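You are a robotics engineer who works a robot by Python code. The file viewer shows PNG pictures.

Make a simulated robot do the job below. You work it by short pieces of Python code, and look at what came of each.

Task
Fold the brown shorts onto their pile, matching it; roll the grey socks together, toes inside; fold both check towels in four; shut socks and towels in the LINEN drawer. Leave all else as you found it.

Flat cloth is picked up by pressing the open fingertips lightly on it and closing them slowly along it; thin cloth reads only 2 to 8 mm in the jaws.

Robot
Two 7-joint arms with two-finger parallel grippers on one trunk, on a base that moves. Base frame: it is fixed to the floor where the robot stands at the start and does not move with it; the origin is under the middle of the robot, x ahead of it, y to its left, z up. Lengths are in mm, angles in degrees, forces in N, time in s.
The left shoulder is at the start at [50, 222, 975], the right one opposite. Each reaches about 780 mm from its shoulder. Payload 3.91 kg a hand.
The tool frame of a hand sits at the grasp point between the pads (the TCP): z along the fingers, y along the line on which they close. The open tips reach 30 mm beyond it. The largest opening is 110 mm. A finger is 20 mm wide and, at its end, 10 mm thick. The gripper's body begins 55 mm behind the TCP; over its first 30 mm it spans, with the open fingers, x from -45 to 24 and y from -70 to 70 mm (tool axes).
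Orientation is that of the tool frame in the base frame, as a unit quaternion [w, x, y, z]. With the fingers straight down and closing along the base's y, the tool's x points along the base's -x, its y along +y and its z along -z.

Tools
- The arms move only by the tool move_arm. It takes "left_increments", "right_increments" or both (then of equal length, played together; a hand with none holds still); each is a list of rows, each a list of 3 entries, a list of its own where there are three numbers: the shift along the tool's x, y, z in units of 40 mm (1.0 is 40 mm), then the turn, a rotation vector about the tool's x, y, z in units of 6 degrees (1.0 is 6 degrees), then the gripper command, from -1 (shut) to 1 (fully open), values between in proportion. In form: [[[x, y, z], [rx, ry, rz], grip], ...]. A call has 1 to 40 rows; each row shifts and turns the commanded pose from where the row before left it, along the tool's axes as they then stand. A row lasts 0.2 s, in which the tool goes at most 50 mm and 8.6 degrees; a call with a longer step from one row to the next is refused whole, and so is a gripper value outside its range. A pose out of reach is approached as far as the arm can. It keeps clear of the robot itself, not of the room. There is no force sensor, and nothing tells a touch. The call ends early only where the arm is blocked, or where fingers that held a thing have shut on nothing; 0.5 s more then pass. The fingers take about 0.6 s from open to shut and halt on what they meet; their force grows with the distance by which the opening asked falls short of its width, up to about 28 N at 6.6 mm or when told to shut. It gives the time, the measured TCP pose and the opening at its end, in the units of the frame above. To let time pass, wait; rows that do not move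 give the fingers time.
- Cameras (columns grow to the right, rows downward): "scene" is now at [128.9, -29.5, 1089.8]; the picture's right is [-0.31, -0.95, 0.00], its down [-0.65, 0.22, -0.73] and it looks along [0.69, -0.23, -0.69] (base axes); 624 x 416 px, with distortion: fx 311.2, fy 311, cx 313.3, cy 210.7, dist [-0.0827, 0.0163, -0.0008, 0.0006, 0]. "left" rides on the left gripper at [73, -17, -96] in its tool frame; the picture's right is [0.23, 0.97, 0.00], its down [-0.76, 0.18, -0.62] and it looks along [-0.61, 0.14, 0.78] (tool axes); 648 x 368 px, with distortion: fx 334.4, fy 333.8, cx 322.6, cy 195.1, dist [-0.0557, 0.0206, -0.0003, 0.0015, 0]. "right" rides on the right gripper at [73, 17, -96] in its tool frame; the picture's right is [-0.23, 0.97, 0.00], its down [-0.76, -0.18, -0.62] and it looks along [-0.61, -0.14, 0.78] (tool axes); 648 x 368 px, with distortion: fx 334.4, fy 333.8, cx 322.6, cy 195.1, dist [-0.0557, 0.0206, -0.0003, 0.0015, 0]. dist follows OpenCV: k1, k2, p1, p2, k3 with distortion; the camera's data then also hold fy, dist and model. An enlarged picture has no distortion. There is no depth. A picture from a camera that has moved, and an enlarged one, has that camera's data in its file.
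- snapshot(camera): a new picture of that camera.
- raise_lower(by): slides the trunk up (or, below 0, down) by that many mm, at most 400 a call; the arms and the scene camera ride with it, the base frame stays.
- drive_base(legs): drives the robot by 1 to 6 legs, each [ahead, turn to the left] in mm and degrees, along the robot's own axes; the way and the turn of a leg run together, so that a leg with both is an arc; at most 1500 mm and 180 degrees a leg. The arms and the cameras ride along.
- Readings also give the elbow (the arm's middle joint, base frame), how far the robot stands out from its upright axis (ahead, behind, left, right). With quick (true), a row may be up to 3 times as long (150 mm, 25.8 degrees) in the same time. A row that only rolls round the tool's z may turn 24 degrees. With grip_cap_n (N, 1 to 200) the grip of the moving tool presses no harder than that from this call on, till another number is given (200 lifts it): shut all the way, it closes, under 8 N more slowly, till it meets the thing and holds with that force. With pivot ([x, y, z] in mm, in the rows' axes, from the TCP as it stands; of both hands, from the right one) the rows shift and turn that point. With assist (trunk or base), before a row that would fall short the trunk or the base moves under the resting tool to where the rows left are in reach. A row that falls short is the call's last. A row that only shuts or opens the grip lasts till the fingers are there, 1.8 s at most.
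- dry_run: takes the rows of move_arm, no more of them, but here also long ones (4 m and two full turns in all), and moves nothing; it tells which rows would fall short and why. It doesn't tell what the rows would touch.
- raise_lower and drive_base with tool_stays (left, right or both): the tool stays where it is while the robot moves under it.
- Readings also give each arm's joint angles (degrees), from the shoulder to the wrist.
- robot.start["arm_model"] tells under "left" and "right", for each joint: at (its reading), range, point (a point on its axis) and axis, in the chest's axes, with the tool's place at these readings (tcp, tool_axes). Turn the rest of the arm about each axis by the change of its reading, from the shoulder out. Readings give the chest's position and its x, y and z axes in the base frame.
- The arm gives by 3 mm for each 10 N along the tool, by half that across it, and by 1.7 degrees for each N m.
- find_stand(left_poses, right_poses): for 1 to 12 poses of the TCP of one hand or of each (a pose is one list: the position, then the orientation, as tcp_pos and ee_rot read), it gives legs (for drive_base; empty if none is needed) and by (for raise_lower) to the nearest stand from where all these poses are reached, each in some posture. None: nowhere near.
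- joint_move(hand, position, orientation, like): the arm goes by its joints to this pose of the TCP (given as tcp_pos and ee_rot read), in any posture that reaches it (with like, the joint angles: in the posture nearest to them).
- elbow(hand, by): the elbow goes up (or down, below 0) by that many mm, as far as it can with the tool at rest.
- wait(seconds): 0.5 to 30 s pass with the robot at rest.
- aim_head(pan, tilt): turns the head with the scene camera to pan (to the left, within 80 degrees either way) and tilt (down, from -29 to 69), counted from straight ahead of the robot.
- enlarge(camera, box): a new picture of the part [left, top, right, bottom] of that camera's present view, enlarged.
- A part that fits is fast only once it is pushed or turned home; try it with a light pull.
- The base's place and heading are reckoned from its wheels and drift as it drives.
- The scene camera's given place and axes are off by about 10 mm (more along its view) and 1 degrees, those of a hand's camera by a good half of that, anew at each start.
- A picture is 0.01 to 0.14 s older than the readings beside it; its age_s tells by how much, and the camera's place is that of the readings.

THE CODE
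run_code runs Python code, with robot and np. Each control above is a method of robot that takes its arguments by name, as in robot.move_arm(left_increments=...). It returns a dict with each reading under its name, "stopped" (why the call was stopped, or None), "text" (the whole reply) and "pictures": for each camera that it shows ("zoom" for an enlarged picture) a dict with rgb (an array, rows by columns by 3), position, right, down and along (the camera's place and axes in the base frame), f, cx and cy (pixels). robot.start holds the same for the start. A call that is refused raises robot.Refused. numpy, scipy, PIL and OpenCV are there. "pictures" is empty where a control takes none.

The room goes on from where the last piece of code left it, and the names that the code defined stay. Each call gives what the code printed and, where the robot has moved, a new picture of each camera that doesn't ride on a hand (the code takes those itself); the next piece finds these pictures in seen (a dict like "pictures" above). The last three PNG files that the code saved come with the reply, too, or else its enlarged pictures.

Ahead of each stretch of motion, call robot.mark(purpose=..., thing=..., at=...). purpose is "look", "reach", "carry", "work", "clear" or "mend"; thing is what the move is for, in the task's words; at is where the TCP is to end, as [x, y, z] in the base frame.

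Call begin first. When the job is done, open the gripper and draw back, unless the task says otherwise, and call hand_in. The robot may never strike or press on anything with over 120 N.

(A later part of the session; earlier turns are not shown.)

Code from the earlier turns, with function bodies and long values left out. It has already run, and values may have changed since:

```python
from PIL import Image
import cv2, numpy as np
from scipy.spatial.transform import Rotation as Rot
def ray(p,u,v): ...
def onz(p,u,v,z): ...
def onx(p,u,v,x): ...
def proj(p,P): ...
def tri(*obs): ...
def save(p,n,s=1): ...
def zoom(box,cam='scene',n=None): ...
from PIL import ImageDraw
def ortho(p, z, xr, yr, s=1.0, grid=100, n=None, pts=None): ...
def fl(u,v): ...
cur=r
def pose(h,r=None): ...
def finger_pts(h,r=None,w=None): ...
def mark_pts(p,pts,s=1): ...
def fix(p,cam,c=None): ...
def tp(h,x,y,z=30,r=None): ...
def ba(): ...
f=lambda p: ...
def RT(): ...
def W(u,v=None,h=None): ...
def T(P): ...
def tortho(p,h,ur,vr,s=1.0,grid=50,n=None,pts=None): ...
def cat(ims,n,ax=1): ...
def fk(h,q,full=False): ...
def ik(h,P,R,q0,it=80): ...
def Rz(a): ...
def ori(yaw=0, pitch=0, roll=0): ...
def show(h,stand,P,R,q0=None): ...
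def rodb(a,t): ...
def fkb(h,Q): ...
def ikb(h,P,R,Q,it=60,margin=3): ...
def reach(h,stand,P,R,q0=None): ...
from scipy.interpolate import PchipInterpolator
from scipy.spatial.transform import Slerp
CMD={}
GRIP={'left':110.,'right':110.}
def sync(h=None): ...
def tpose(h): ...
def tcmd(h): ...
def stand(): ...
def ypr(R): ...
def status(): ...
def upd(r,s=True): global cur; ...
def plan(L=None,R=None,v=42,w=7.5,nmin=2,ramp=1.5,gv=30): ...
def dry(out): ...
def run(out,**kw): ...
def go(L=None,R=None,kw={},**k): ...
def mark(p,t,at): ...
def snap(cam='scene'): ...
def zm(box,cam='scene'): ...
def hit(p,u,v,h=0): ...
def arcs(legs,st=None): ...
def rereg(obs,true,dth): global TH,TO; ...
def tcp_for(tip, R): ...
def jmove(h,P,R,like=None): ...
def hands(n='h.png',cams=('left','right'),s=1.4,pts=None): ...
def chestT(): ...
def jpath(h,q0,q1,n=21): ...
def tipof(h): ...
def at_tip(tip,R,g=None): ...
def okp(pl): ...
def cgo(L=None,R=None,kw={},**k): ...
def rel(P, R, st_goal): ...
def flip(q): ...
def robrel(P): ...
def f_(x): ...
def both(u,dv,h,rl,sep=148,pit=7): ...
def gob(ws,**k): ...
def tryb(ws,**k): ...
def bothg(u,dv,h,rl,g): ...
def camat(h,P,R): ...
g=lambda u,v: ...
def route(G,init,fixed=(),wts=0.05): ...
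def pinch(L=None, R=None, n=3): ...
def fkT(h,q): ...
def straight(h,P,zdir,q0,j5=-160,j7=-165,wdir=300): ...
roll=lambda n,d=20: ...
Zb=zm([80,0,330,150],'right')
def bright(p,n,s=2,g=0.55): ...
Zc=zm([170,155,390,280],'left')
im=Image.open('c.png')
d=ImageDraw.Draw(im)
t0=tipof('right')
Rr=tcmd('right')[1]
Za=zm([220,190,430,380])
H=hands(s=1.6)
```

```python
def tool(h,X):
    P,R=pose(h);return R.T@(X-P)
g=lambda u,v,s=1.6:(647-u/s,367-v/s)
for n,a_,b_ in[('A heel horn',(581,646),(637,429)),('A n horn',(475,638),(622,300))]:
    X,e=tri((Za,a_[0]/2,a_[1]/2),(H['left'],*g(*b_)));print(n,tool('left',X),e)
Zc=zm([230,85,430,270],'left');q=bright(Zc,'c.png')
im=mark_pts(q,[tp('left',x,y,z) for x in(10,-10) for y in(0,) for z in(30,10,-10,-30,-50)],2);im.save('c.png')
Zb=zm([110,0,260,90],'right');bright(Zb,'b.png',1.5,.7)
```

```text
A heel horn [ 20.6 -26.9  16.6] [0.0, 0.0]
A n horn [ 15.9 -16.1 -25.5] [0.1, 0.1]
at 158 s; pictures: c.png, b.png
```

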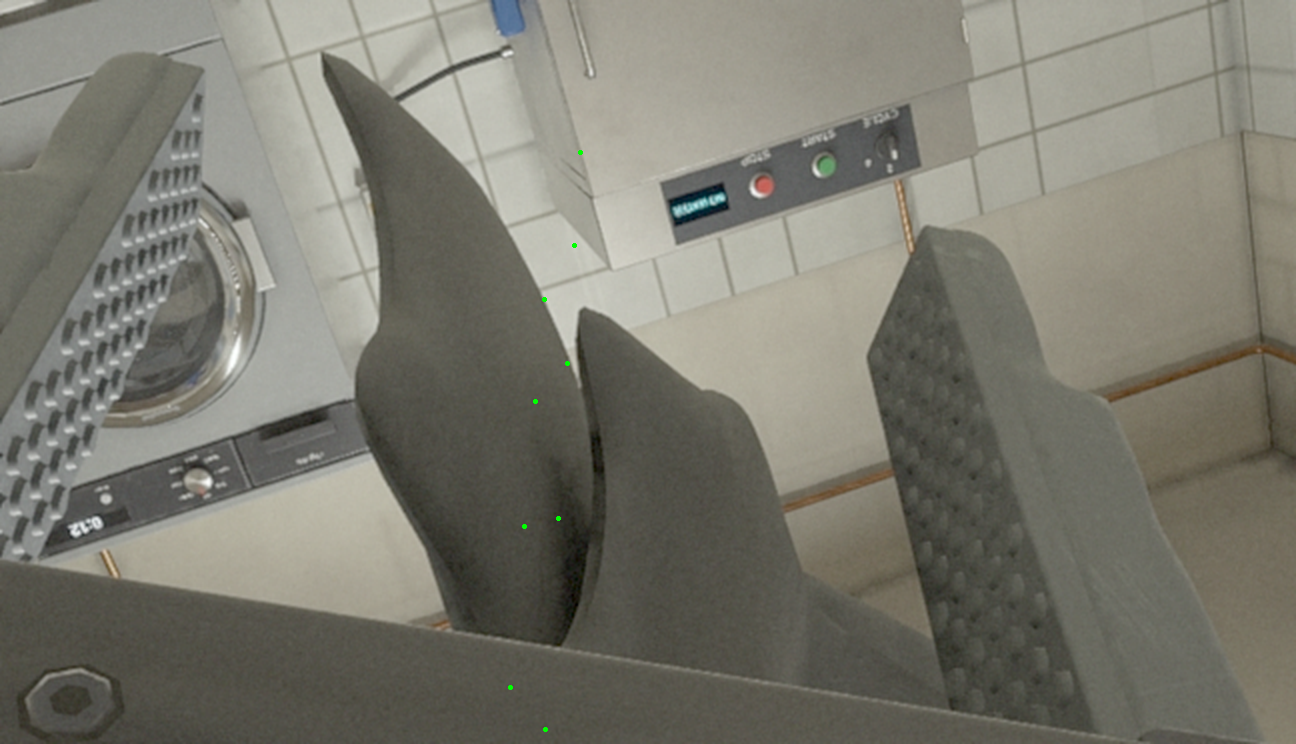

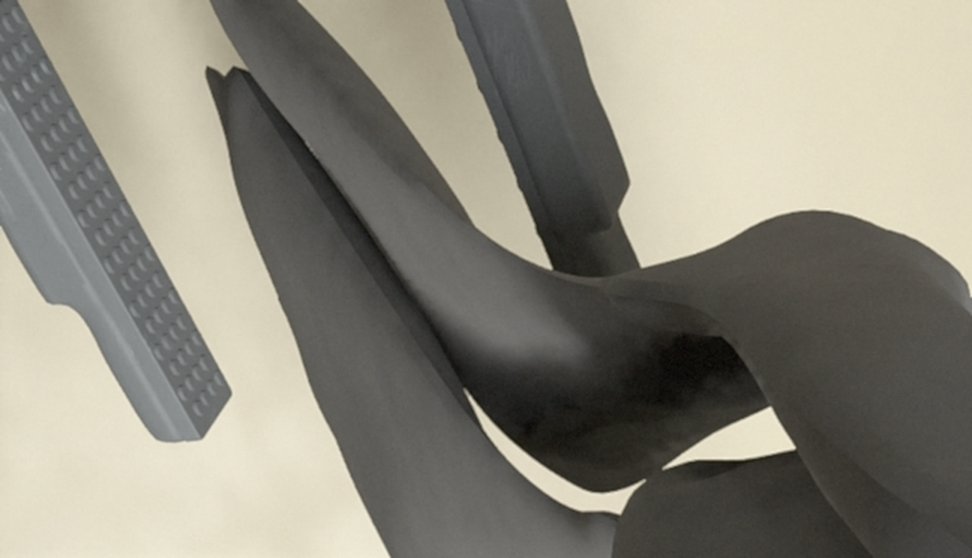

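```python
t0=tcmd('right')[0]+30*Rr[:,2];RLs=tcmd('left')[1]
mark('work','grey socks, clamp the toes',tcmd('left')[0])
cgo(R=[at_tip(t0+[8,-4,-15],Rr)],L=[(None,None,50)],v=8,gv=12)
go(L=[(None,None,0)],R=[at_tip(t0+[9,-4,-18],Rr)],gv=25,ramp=.01);status()
Za=zm([220,190,430,380]);bright(Za,'a.png',2,.7);H=hands(s=1.6);save(snap(),'b.png',2)
```

```text
t 159.9 stand [-193.6, 1113.6, -0.3, 1230.9] stopped: None
  left [ 251.3 1027.8  162.2] ypr [-83.1  71.1  28.2] w 4.0 cmd-meas [-0.1 -0.  -0.1] q [  68.   28.  -99.   97. -149.    0. -174.] el [ 107.9 1460.7  305. ]
  right [275.4 972.  499.5] ypr [-76.1  -5.1  29.9] w 4.0 cmd-meas [-0.7 -0.2  0.5] q [127.  42. -90.  96. -76.  86. -47.] el [ 41.4 709.9 553. ]
at 160 s; pictures: scene, a.png, h.png, b.png
```

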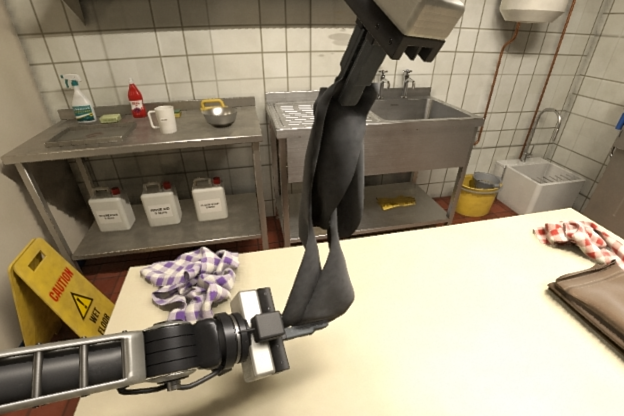

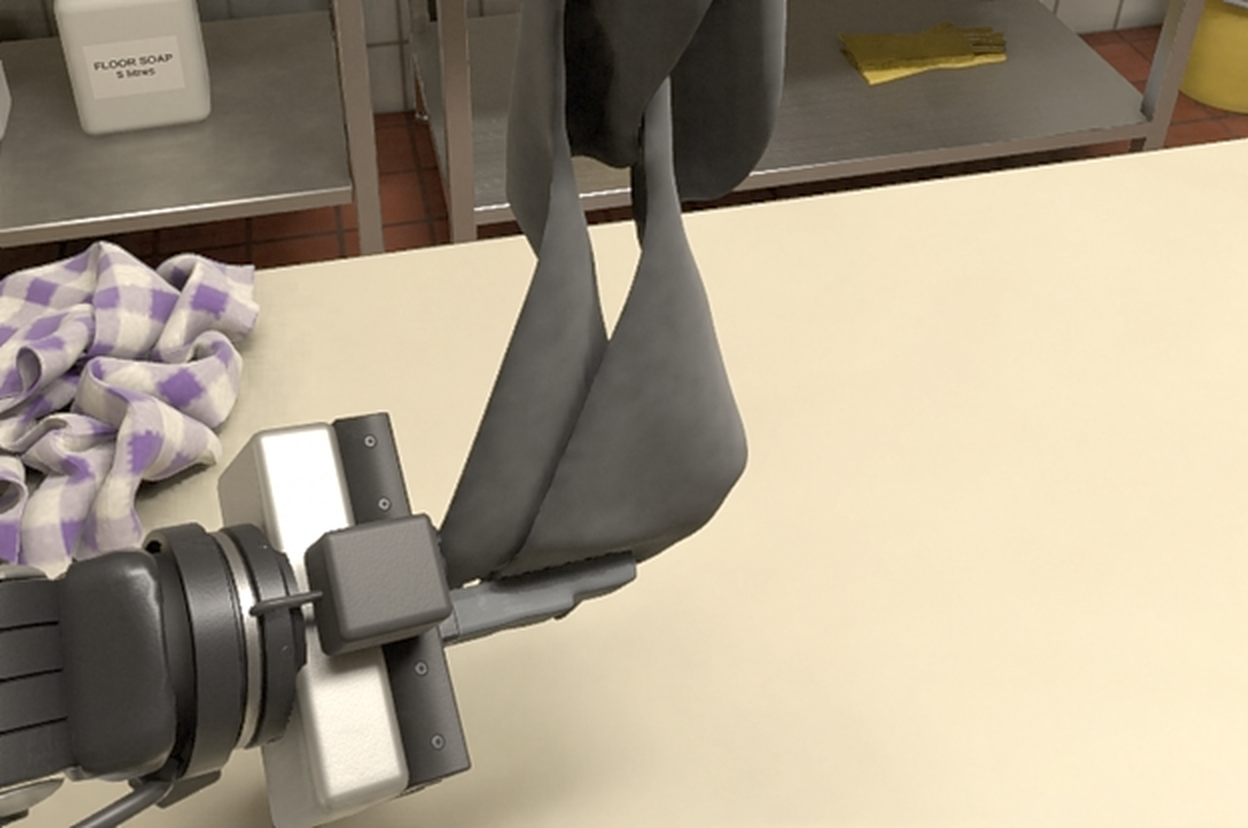

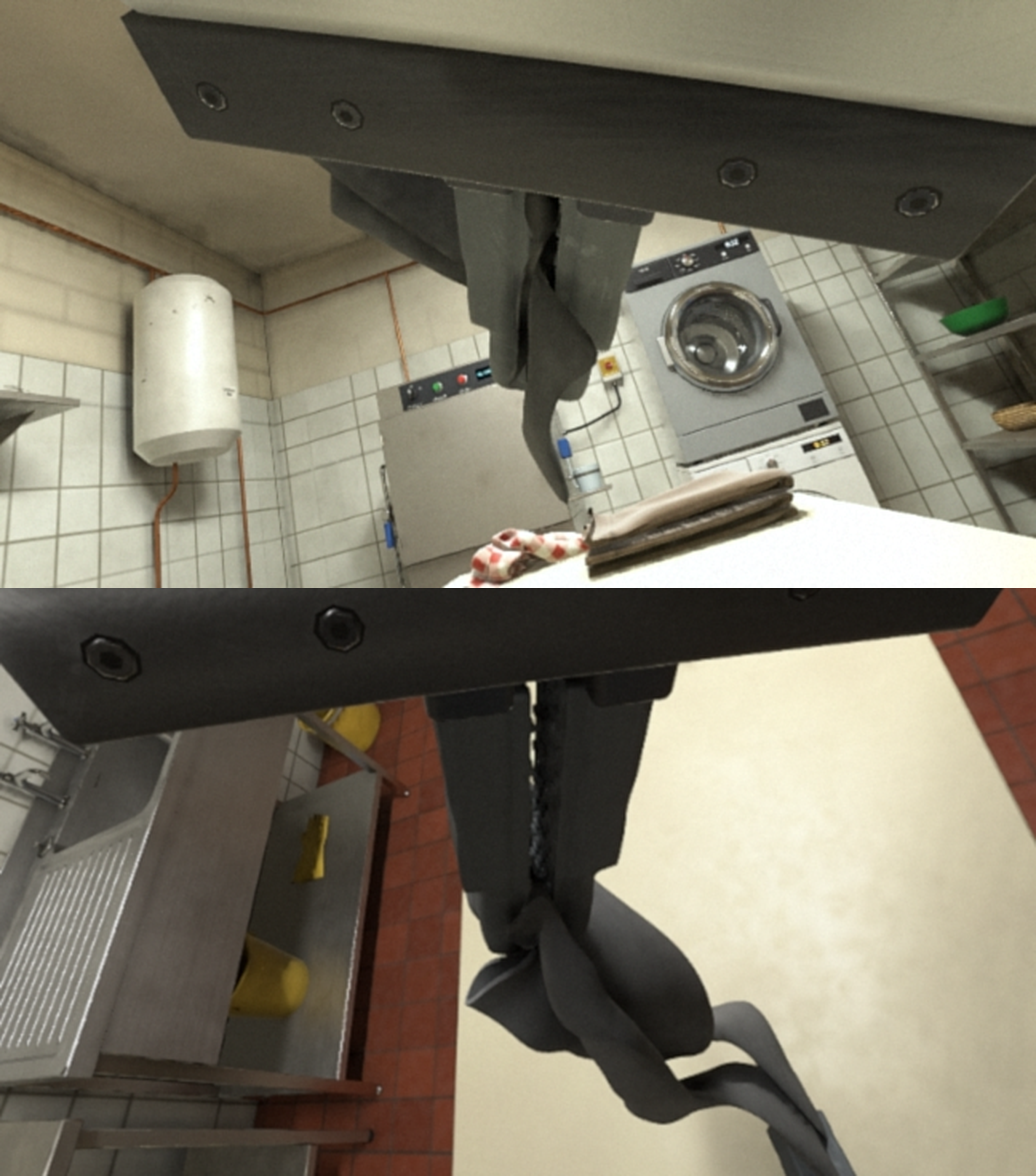

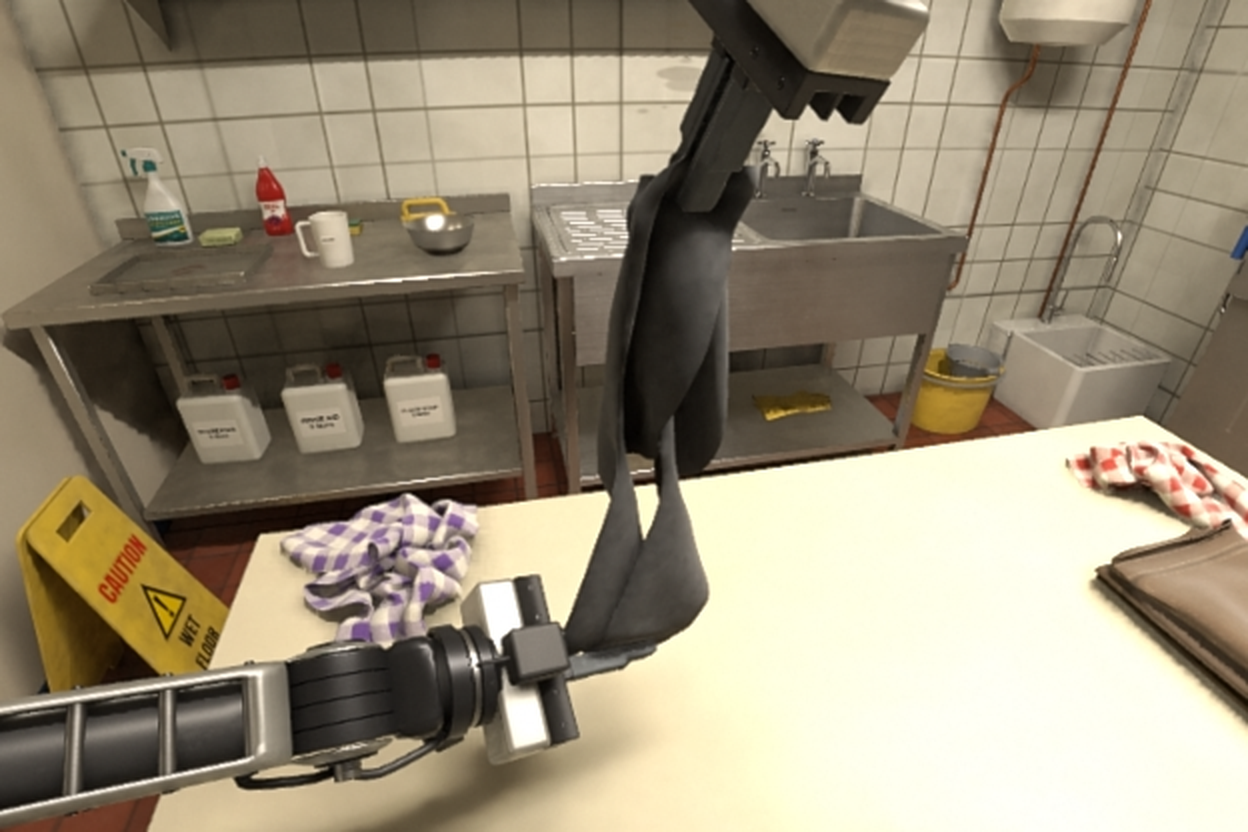

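```python
WOUND=0
def wind(deg,ws,step=16):
    # left hand rolls by deg; right tip follows ws=[(fraction,tip,R),...]
    global WOUND
    N=int(np.ceil(deg/step))+1;k=np.arange(N)+.5;sp=np.minimum(1,np.minimum(k,N-k)/1.2);t=np.concatenate([[0],np.cumsum(sp)])/sp.sum()
    P0,R0=tcmd('right');fr=[0]+[w[0] for w in ws];tips=np.array([P0+30*R0[:,2]]+[w[1] for w in ws],float)
    r=Slerp(fr,Rot.from_matrix(np.array([R0]+[w[2] for w in ws])))(np.clip(t,0,1)).as_matrix();p=W(PchipInterpolator(fr,tips)(t)-30*r[:,:,2]);r=RT()@r
    g=GRIP['right']/55-1
    rr=[[(r[i].T@(p[i+1]-p[i])/40).tolist(),(Rot.from_matrix(r[i].T@r[i+1]).as_rotvec(degrees=True)/6).tolist(),g] for i in range(N)]
    ll=[[[0,0,0],[0,0,float(-(t[i+1]-t[i])*deg/6)],GRIP['left']/55-1] for i in range(N)]
    d=robot.dry_run(left_increments=ll,right_increments=rr)['text']
    if not d.startswith('every'): print('DRY',d);return False
    res=robot.move_arm(left_increments=ll,right_increments=rr);upd(res,False)
    CMD['right']=(p[-1],r[-1]);CMD['left']=(CMD['left'][0],CMD['left'][1]@Rz(-deg));WOUND+=deg
    if res['stopped']:sync()
    return True
C0,Rsp=tcmd('left');AX=Rsp[:,2];UP=np.array([0,0,1.])-AX[2]*AX;UP/=np.linalg.norm(UP);FAR=np.cross(UP,AX);print(AX,UP,FAR)
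def sp(zc,up,far): return C0+zc*AX+up*UP+far*FAR
t0=tipof('right');print([(t0-C0)@a for a in(AX,UP,FAR)])
mark('work','grey socks, roll from the toes',sp(-30,300,-10))
wind(208,[(0.15,sp(-32,318,8),Rr),(0.57,sp(-34,308,-5),ori(-76,-8,25)),(1,sp(-34,277,-18),ori(-76,-10,20))]);status()
Za=zm([220,190,430,380]);bright(Za,'a.png',2,.7);H=hands(s=1.6);save(snap(),'b.png',2)
```

```text
[ 0.3 -0.9 -0.3] [ 0.1 -0.3  1. ] [1.  0.3 0. ]
[np.float64(-32.86418054567574), np.float64(315.16584023580117), np.float64(22.86088325040492)]
t 163.4 stand [-193.7, 1113.6, -0.3, 1230.0] stopped: None
  left [ 251.3 1027.9  162.6] ypr [105.5 -73.6  -1.6] w 4.0 cmd-meas [-0.1 -0.1 -0.5] q [ 49.  28. -75.  97. -97.  17. -32.] el [  67.7 1458.5  236. ]
  right [238.4 970.9 464.3] ypr [-76.2  -9.9  20.1] w 4.0 cmd-meas [-0.3 -0.   0.8] q [124.  45. -89. 101. -68.  88. -46.] el [ 39.7 696.4 536. ]
at 164 s; pictures: scene, a.png, h.png, b.png
```

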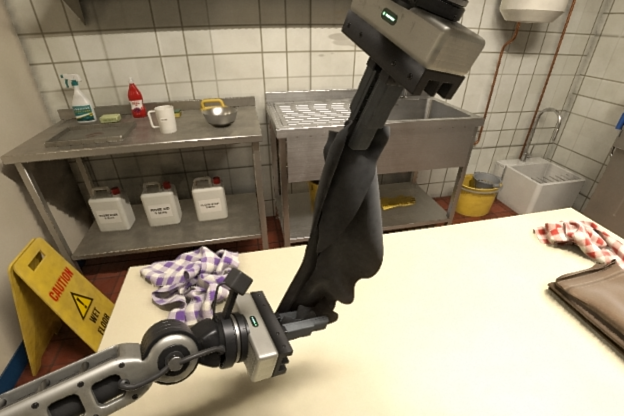

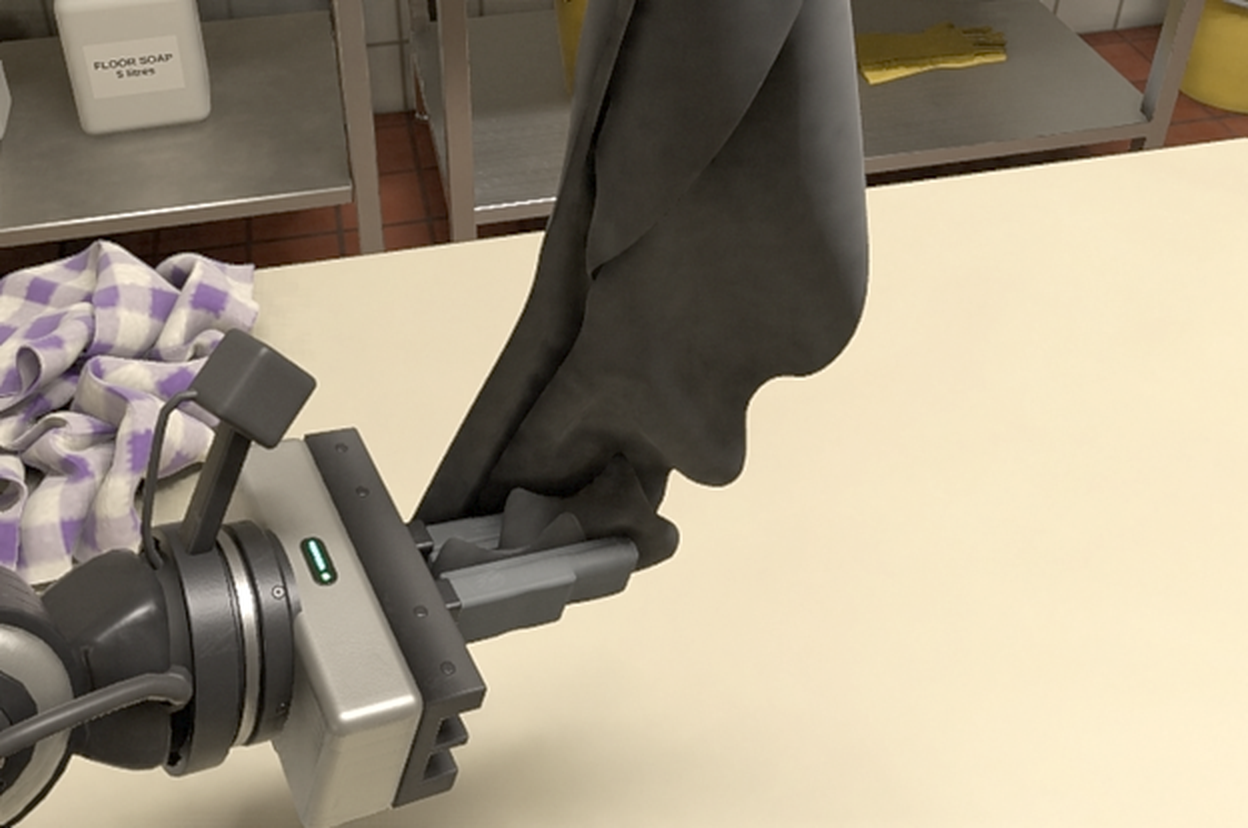

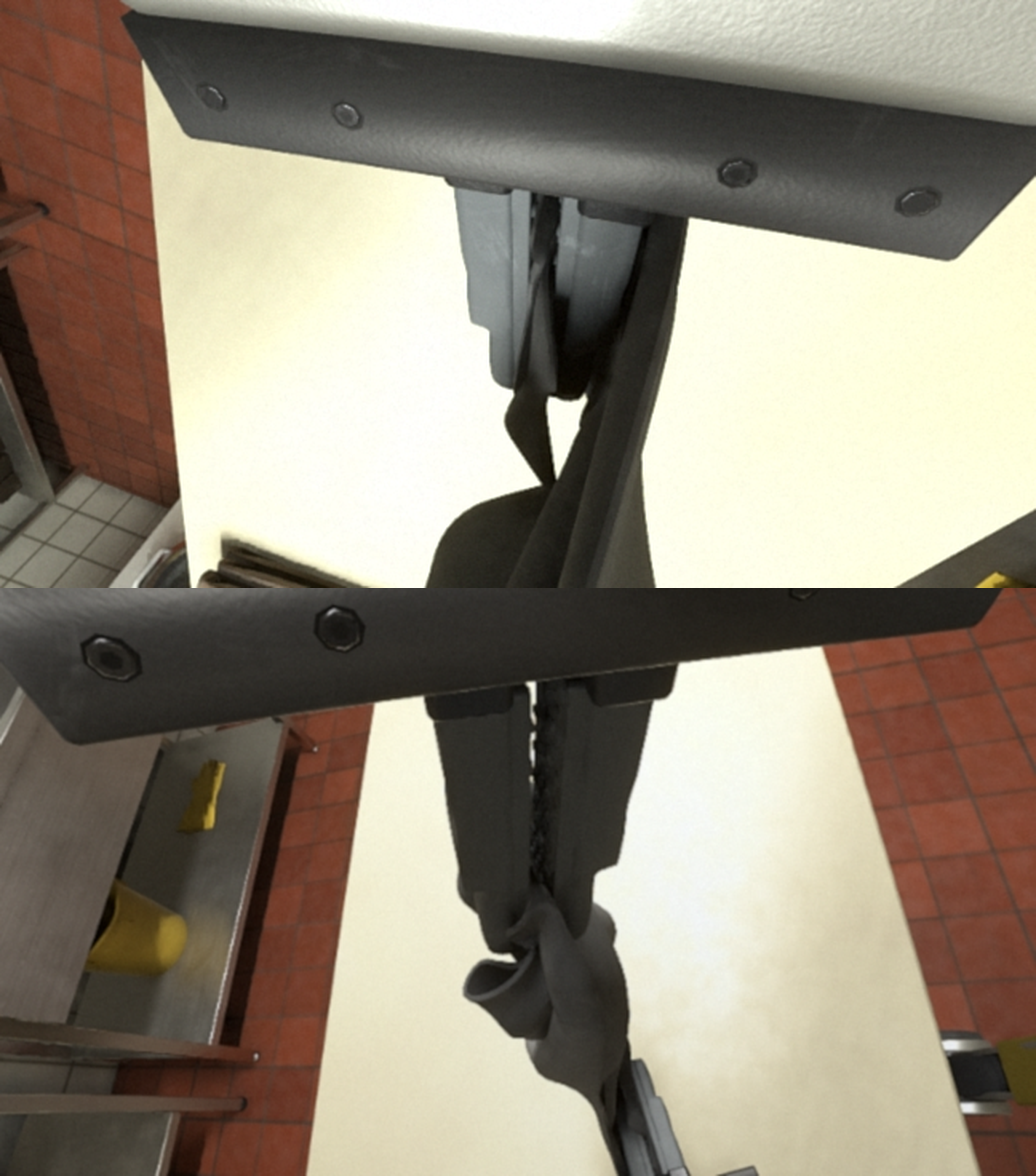

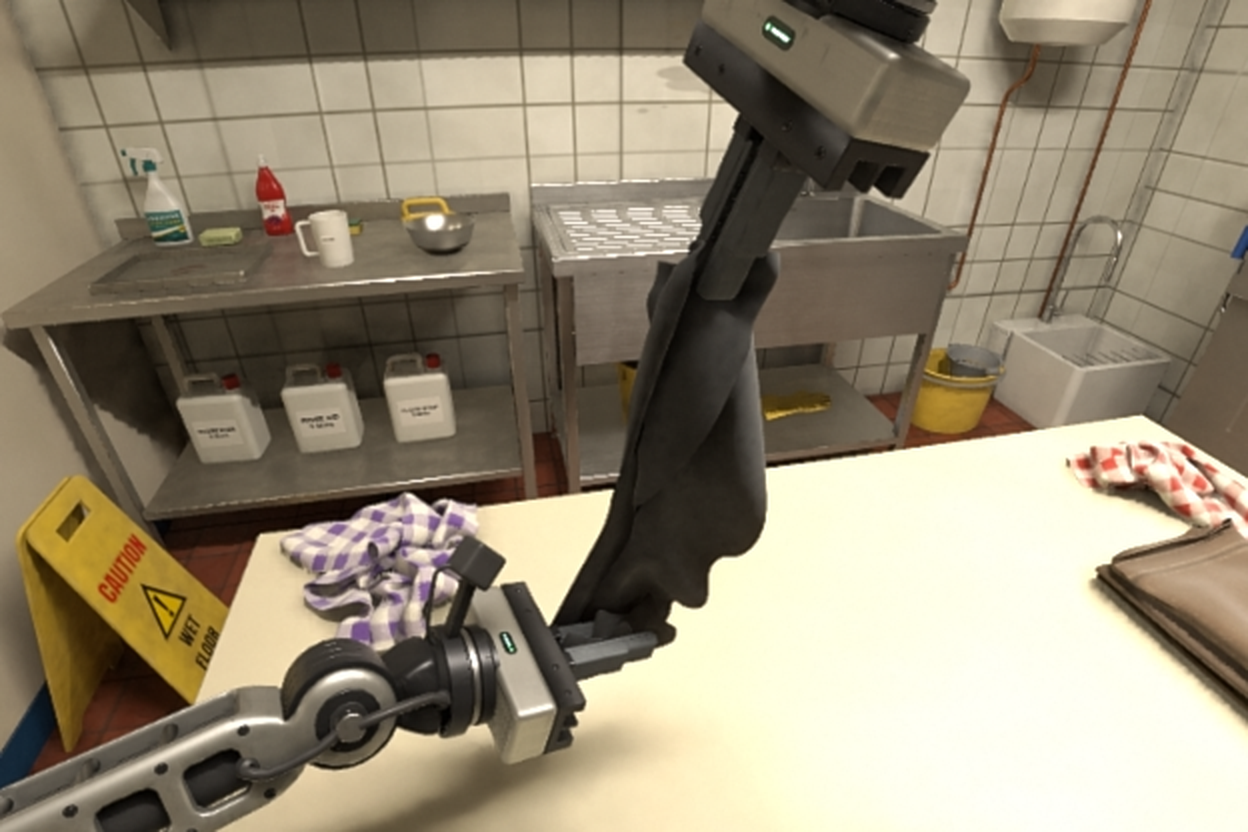

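```python
wind(185,[(0.5,sp(-30,243,-8),ori(-76,-12,15)),(1,sp(-26,208,0),ori(-76,-14,10))]);status()
Za=zm([220,190,430,380]);bright(Za,'a.png',2,.7);H=hands(s=1.6);save(snap(),'b.png',2)
```

```text
t 167.4 stand [-193.6, 1113.6, -0.3, 1230.2] stopped: None
  left [ 251.3 1028.4  162.9] ypr [-72.9  73.3  -3.3] w 4.3 cmd-meas [-0.1 -0.6 -0.8] q [  30.   18.  -49.   97. -108.   38.  145.] el [  11.6 1414.9  167. ]
  right [258.3 986.8 397.8] ypr [-76.  -14.   10.4] w 4.0 cmd-meas [-0.8 -0.2 -0.2] q [115.  42. -92.  96. -66.  85. -49.] el [ 66.7 710.4 511. ]
at 168 s; pictures: scene, a.png, h.png, b.png
```

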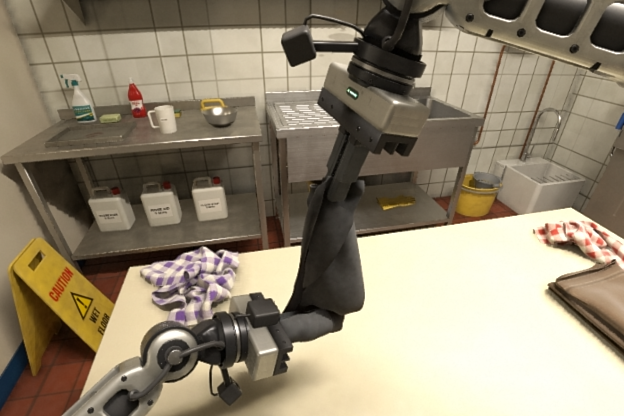

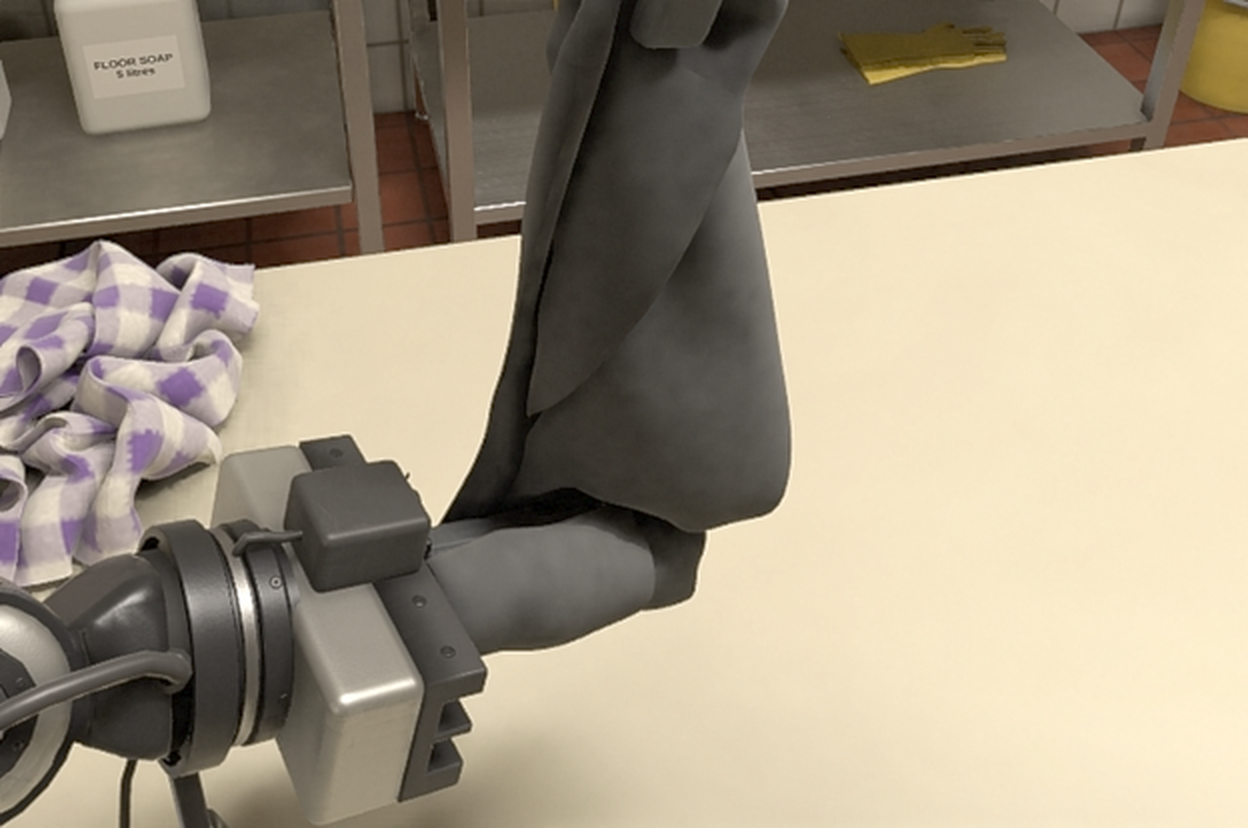

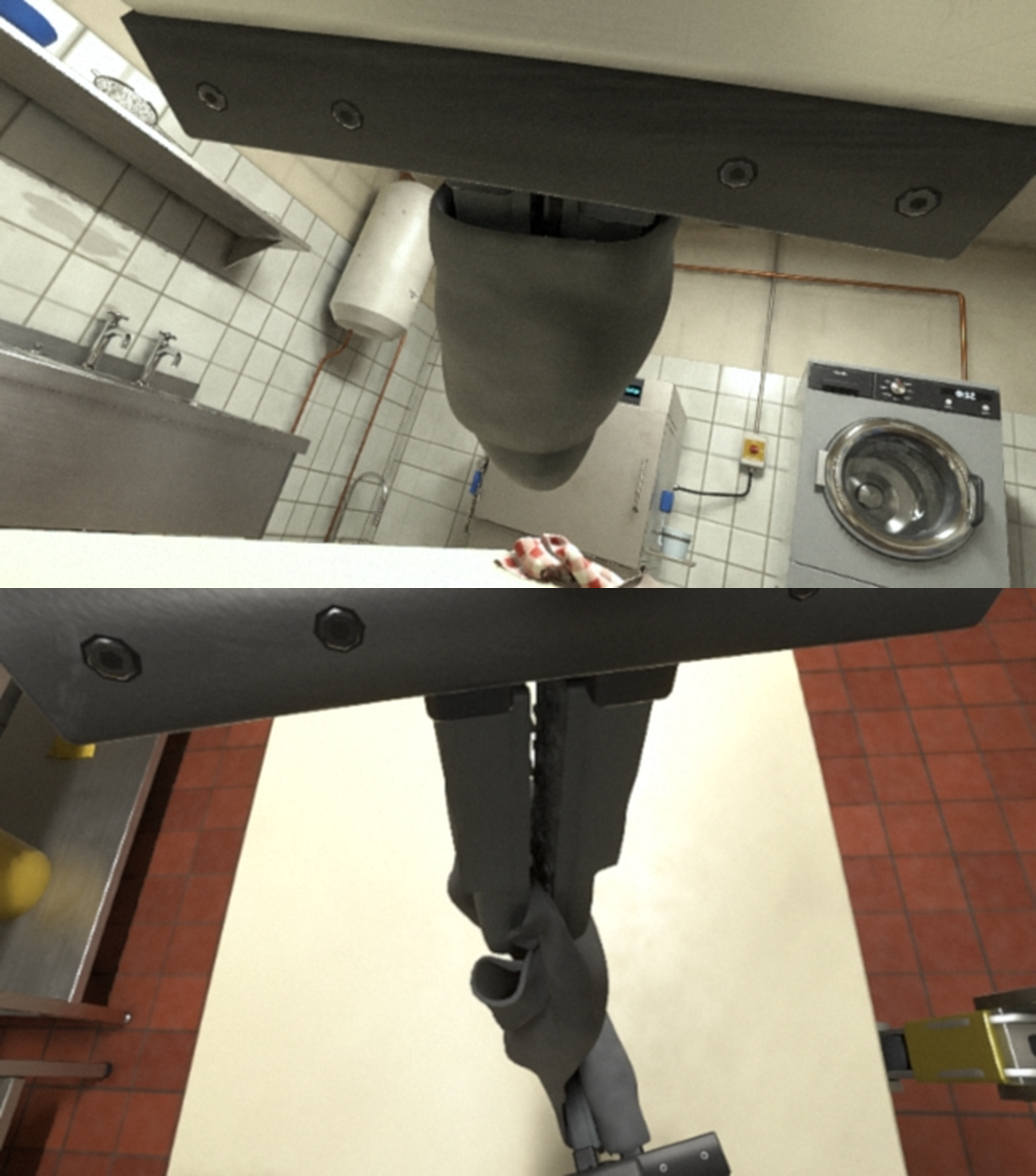

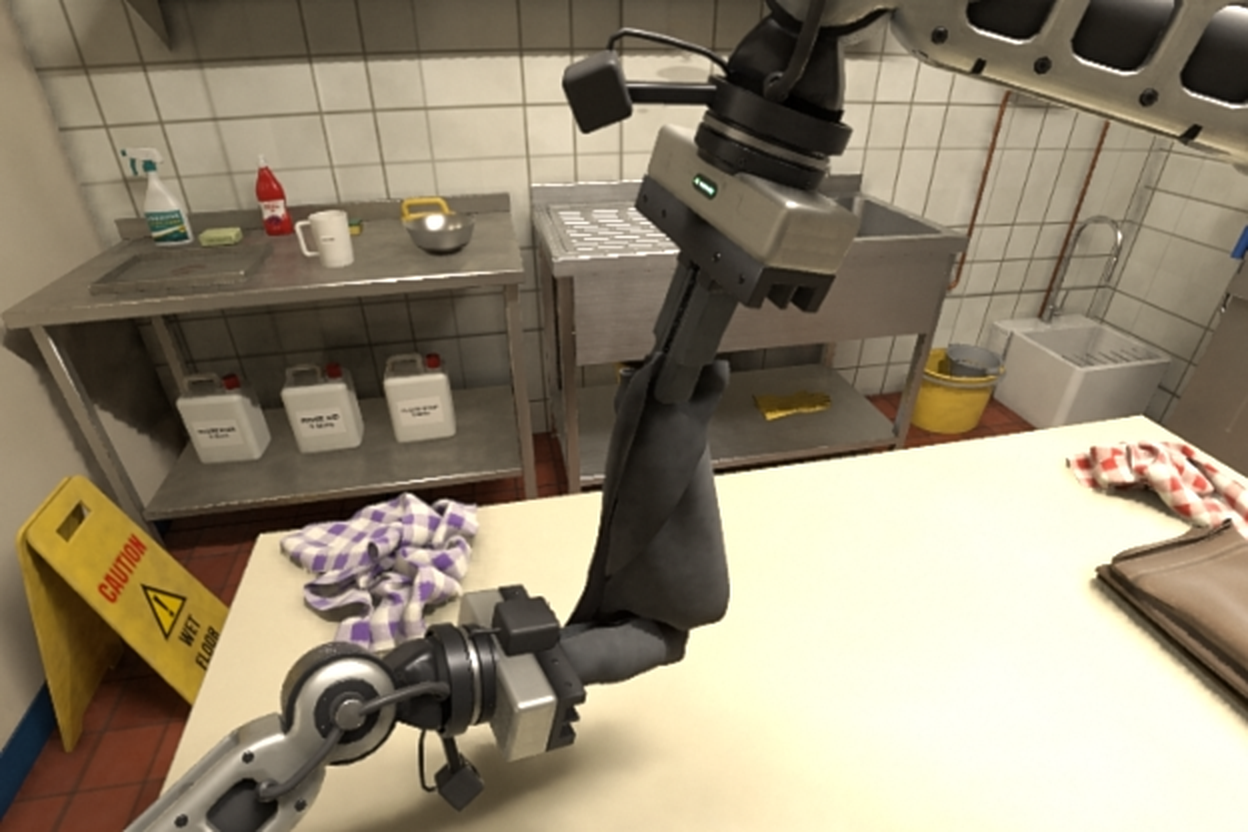

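```python
e=T(cur['left_elbow'])[2]
upd(robot.elbow(hand='left',by=float(305-e)),False);status();print(cur['left_joint angles'])
```

```text
t 169.7 stand [-193.7, 1113.6, -0.2, 1229.7] stopped: None
  left [ 251.2 1028.3  162.8] ypr [-73.   73.3  -3.2] w 4.3 cmd-meas [-0.  -0.5 -0.7] q [ 66.  29. -96.  97. -99.   2. 168.] el [ 103.5 1463.   297. ]
  right [258.3 986.8 397.6] ypr [-76.  -14.   10.4] w 4.0 cmd-meas [-0.8 -0.2 -0. ] q [115.  42. -92.  96. -66.  85. -49.] el [ 66.7 710.4 510. ]
[65.8, 28.7, -96.3, 97.3, -98.6, 2.5, 167.7]
at 170 s; pictures: scene
```

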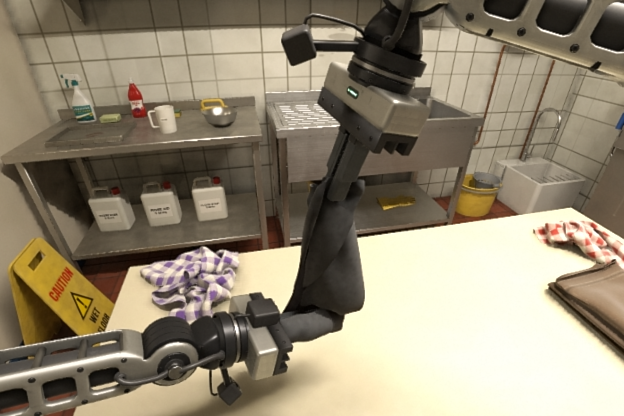

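```python
P_,R_=tcmd('left');q=np.array(cur['left_joint angles']);phi=q[4]+q[6]
jmove('left',P_,R_,like=[67.9,28.3,-99.3,97.1,140,0,phi+2-140]);print(cur['left_joint angles'],tpose('left')[0]-P_)
CMD['left']=(W(P_),RT()@R_)
if cur['left_joint angles'][6]<0:
    wind(190,[(0.5,sp(-18,168,5),ori(-76,-16,5)),(1,sp(-10,128,-5),ori(-76,-18,5))]);status()
Za=zm([220,190,430,380]);bright(Za,'a.png',2,.7);H=hands(s=1.6);save(snap(),'b.png',2)
```

```text
[68.0, 28.4, -99.4, 97.1, -96.6, -0.2, 167.4] [0.5 0.3 0.2]
at 177 s; pictures: scene, a.png, h.png, b.png
```

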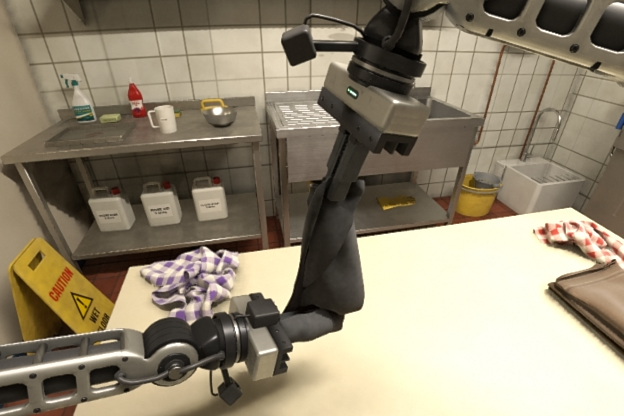

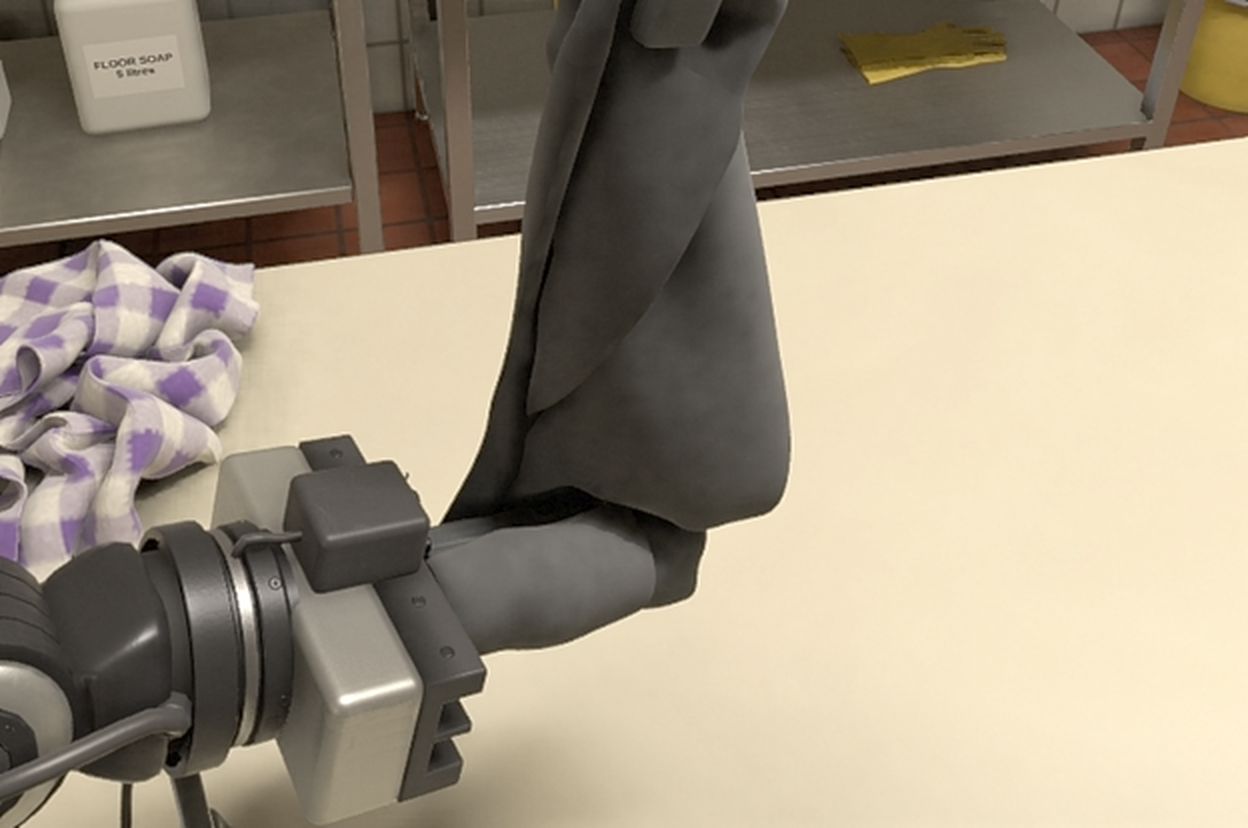

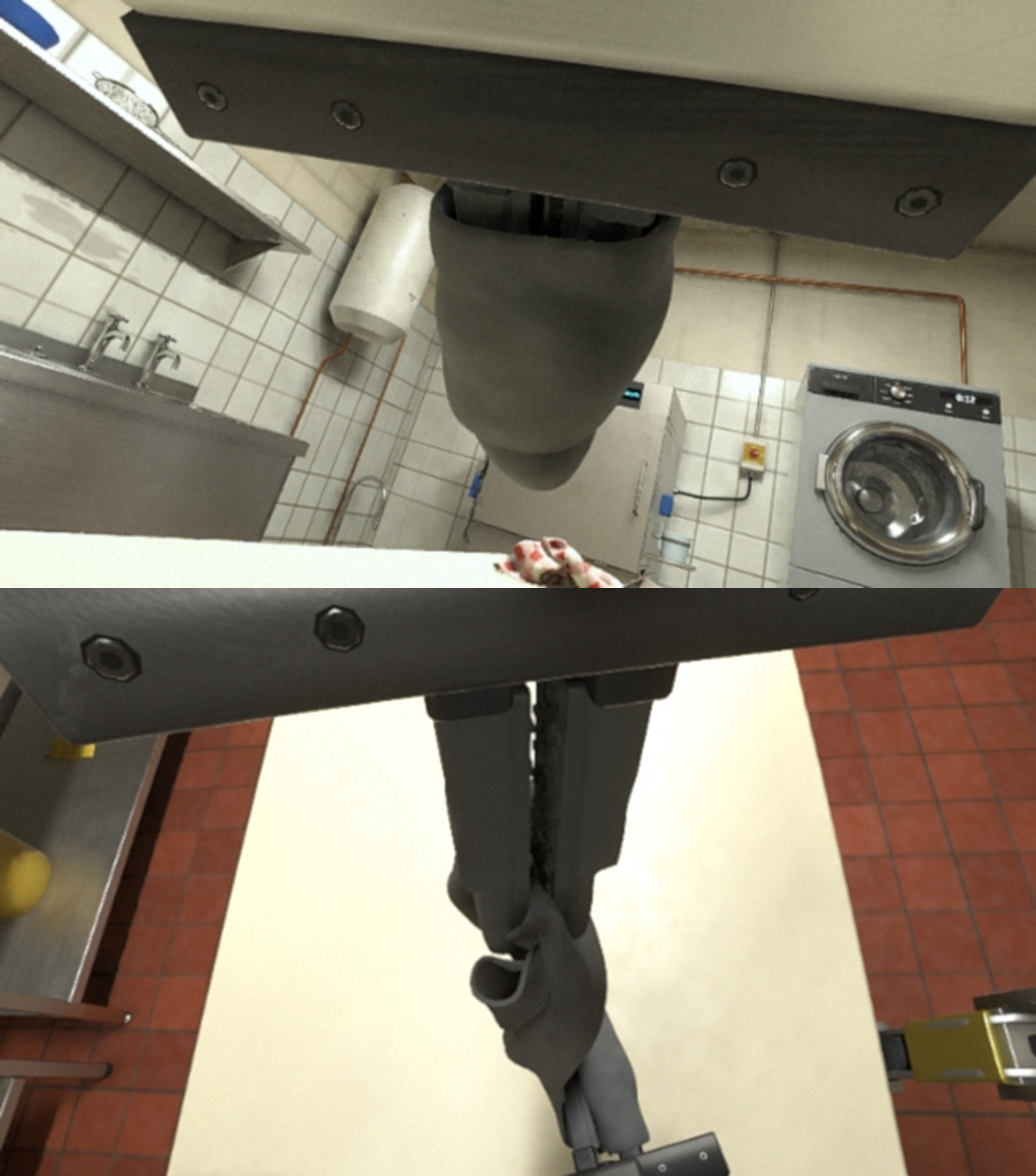

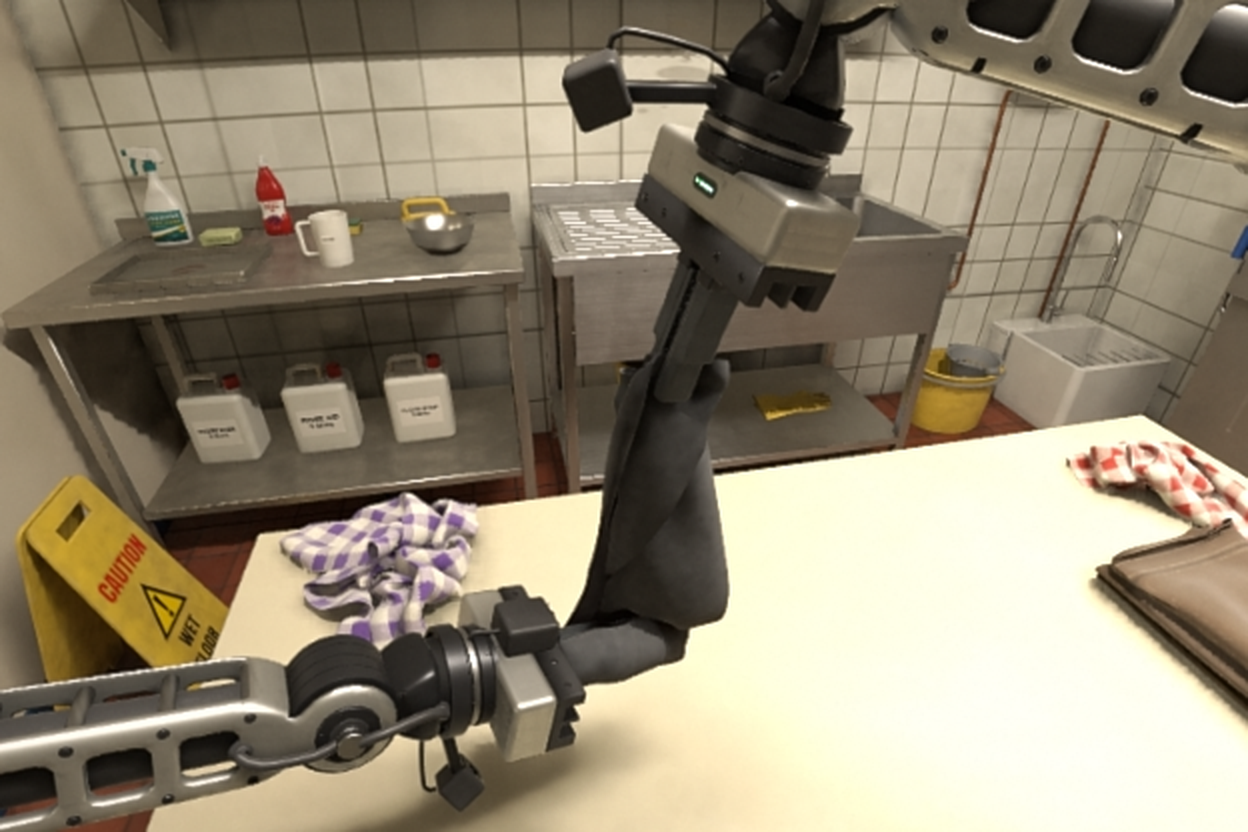

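```python
print(cur['text'][-400:])
GRIP['left']=0
print(robot.dry_run(left_increments=roll(16,-15))['text'])
ok=wind(90,[(1,sp(-20,172,5),ori(-76,-16,6))],step=15);status();print(cur['left_joint angles'])
Za=zm([220,190,430,380]);bright(Za,'a.png',2,.7)
```

```text
.149]
right_width: 4.0
right_joint angles: [115.4, 41.5, -92.2, 96.4, -65.7, 85.2, -48.7]
right_elbow: [704.0, 271.0, 1330.0]
trunk travel left (down, up): [-472.0, 10.0]
robot x, y, heading: [519.5, 714.0, -10.5]
stands out: [510.0, 290.0, 410.0, 470.0]
chest position: [519.4, 717.4, 1229.7]
chest axes: [[0.9831, -0.1831, 0.0], [0.1831, 0.9831, 0.0], [0.0, 0.0, 1.0]]
head pan, tilt: [-12.0, 32.1]
every row is in reach
t 178.8 stand [-193.6, 1113.6, -0.3, 1229.5] stopped: None
  left [ 251.4 1027.6  162.2] ypr [ 28.  -11.4 -72.9] w 4.0 cmd-meas [-0.3  0.3 -0.1] q [  68.   28. -100.   97.  -12.   -0.  174.] el [ 108.9 1460.9  307. ]
  right [264.  992.  361.2] ypr [-75.8 -16.1   6.3] w 4.0 cmd-meas [-0.7 -0.2  0.2] q [111.  40. -93.  95. -65.  84. -50.] el [ 78.  715.5 493. ]
[68.5, 28.2, -99.8, 97.2, -12.1, -0.2, 173.5]
at 179 s; pictures: scene, a.png
```

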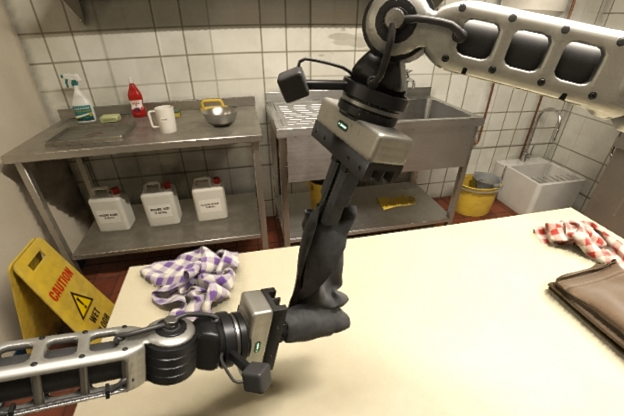

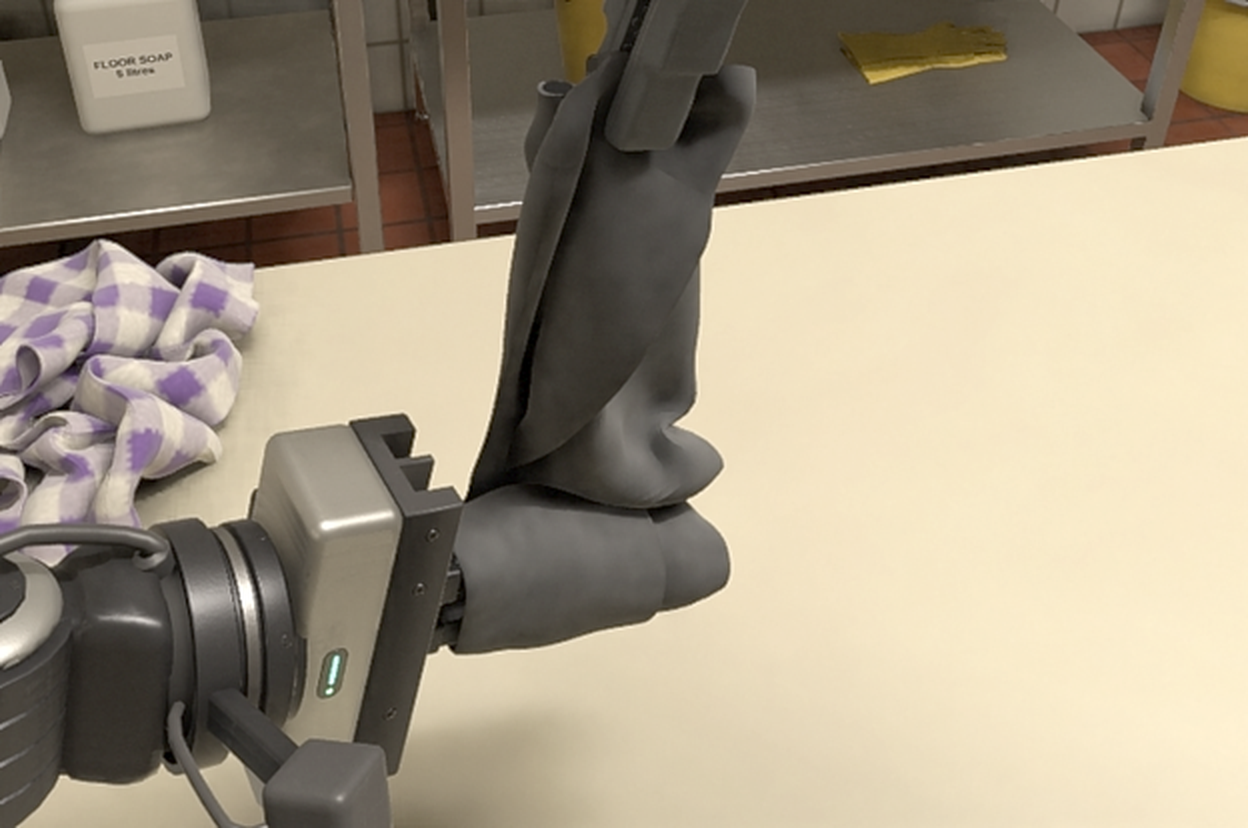

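```python
ok=wind(170,[(0.5,sp(-12,137,8),ori(-76,-16,4)),(1,sp(-6,102,0),ori(-76,-17,4))],step=15);status();print(cur['left_joint angles'],WOUND)
Za=zm([240,230,400,370]);bright(Za,'a.png',2,.7);H=hands(s=1.6)
```

```text
t 182.0 stand [-193.7, 1113.6, -0.3, 1229.1] stopped: None
  left [ 250.7 1027.4  161.9] ypr [173.8 -21.1  72.3] w 4.0 cmd-meas [0.5 0.4 0.2] q [ 68.  28. -99.  97. 158.  -0. 173.] el [ 107.9 1460.8  305. ]
  right [258.8 996.6 289.4] ypr [-76.2 -16.9   4.4] w 4.0 cmd-meas [-1.  -0.1  0.8] q [103.  42. -96.  99. -70.  77. -49.] el [ 83.  710.2 461. ]
[68.1, 28.3, -99.4, 97.1, 157.5, -0.2, 173.4] 653
at 183 s; pictures: scene, a.png, h.png
```

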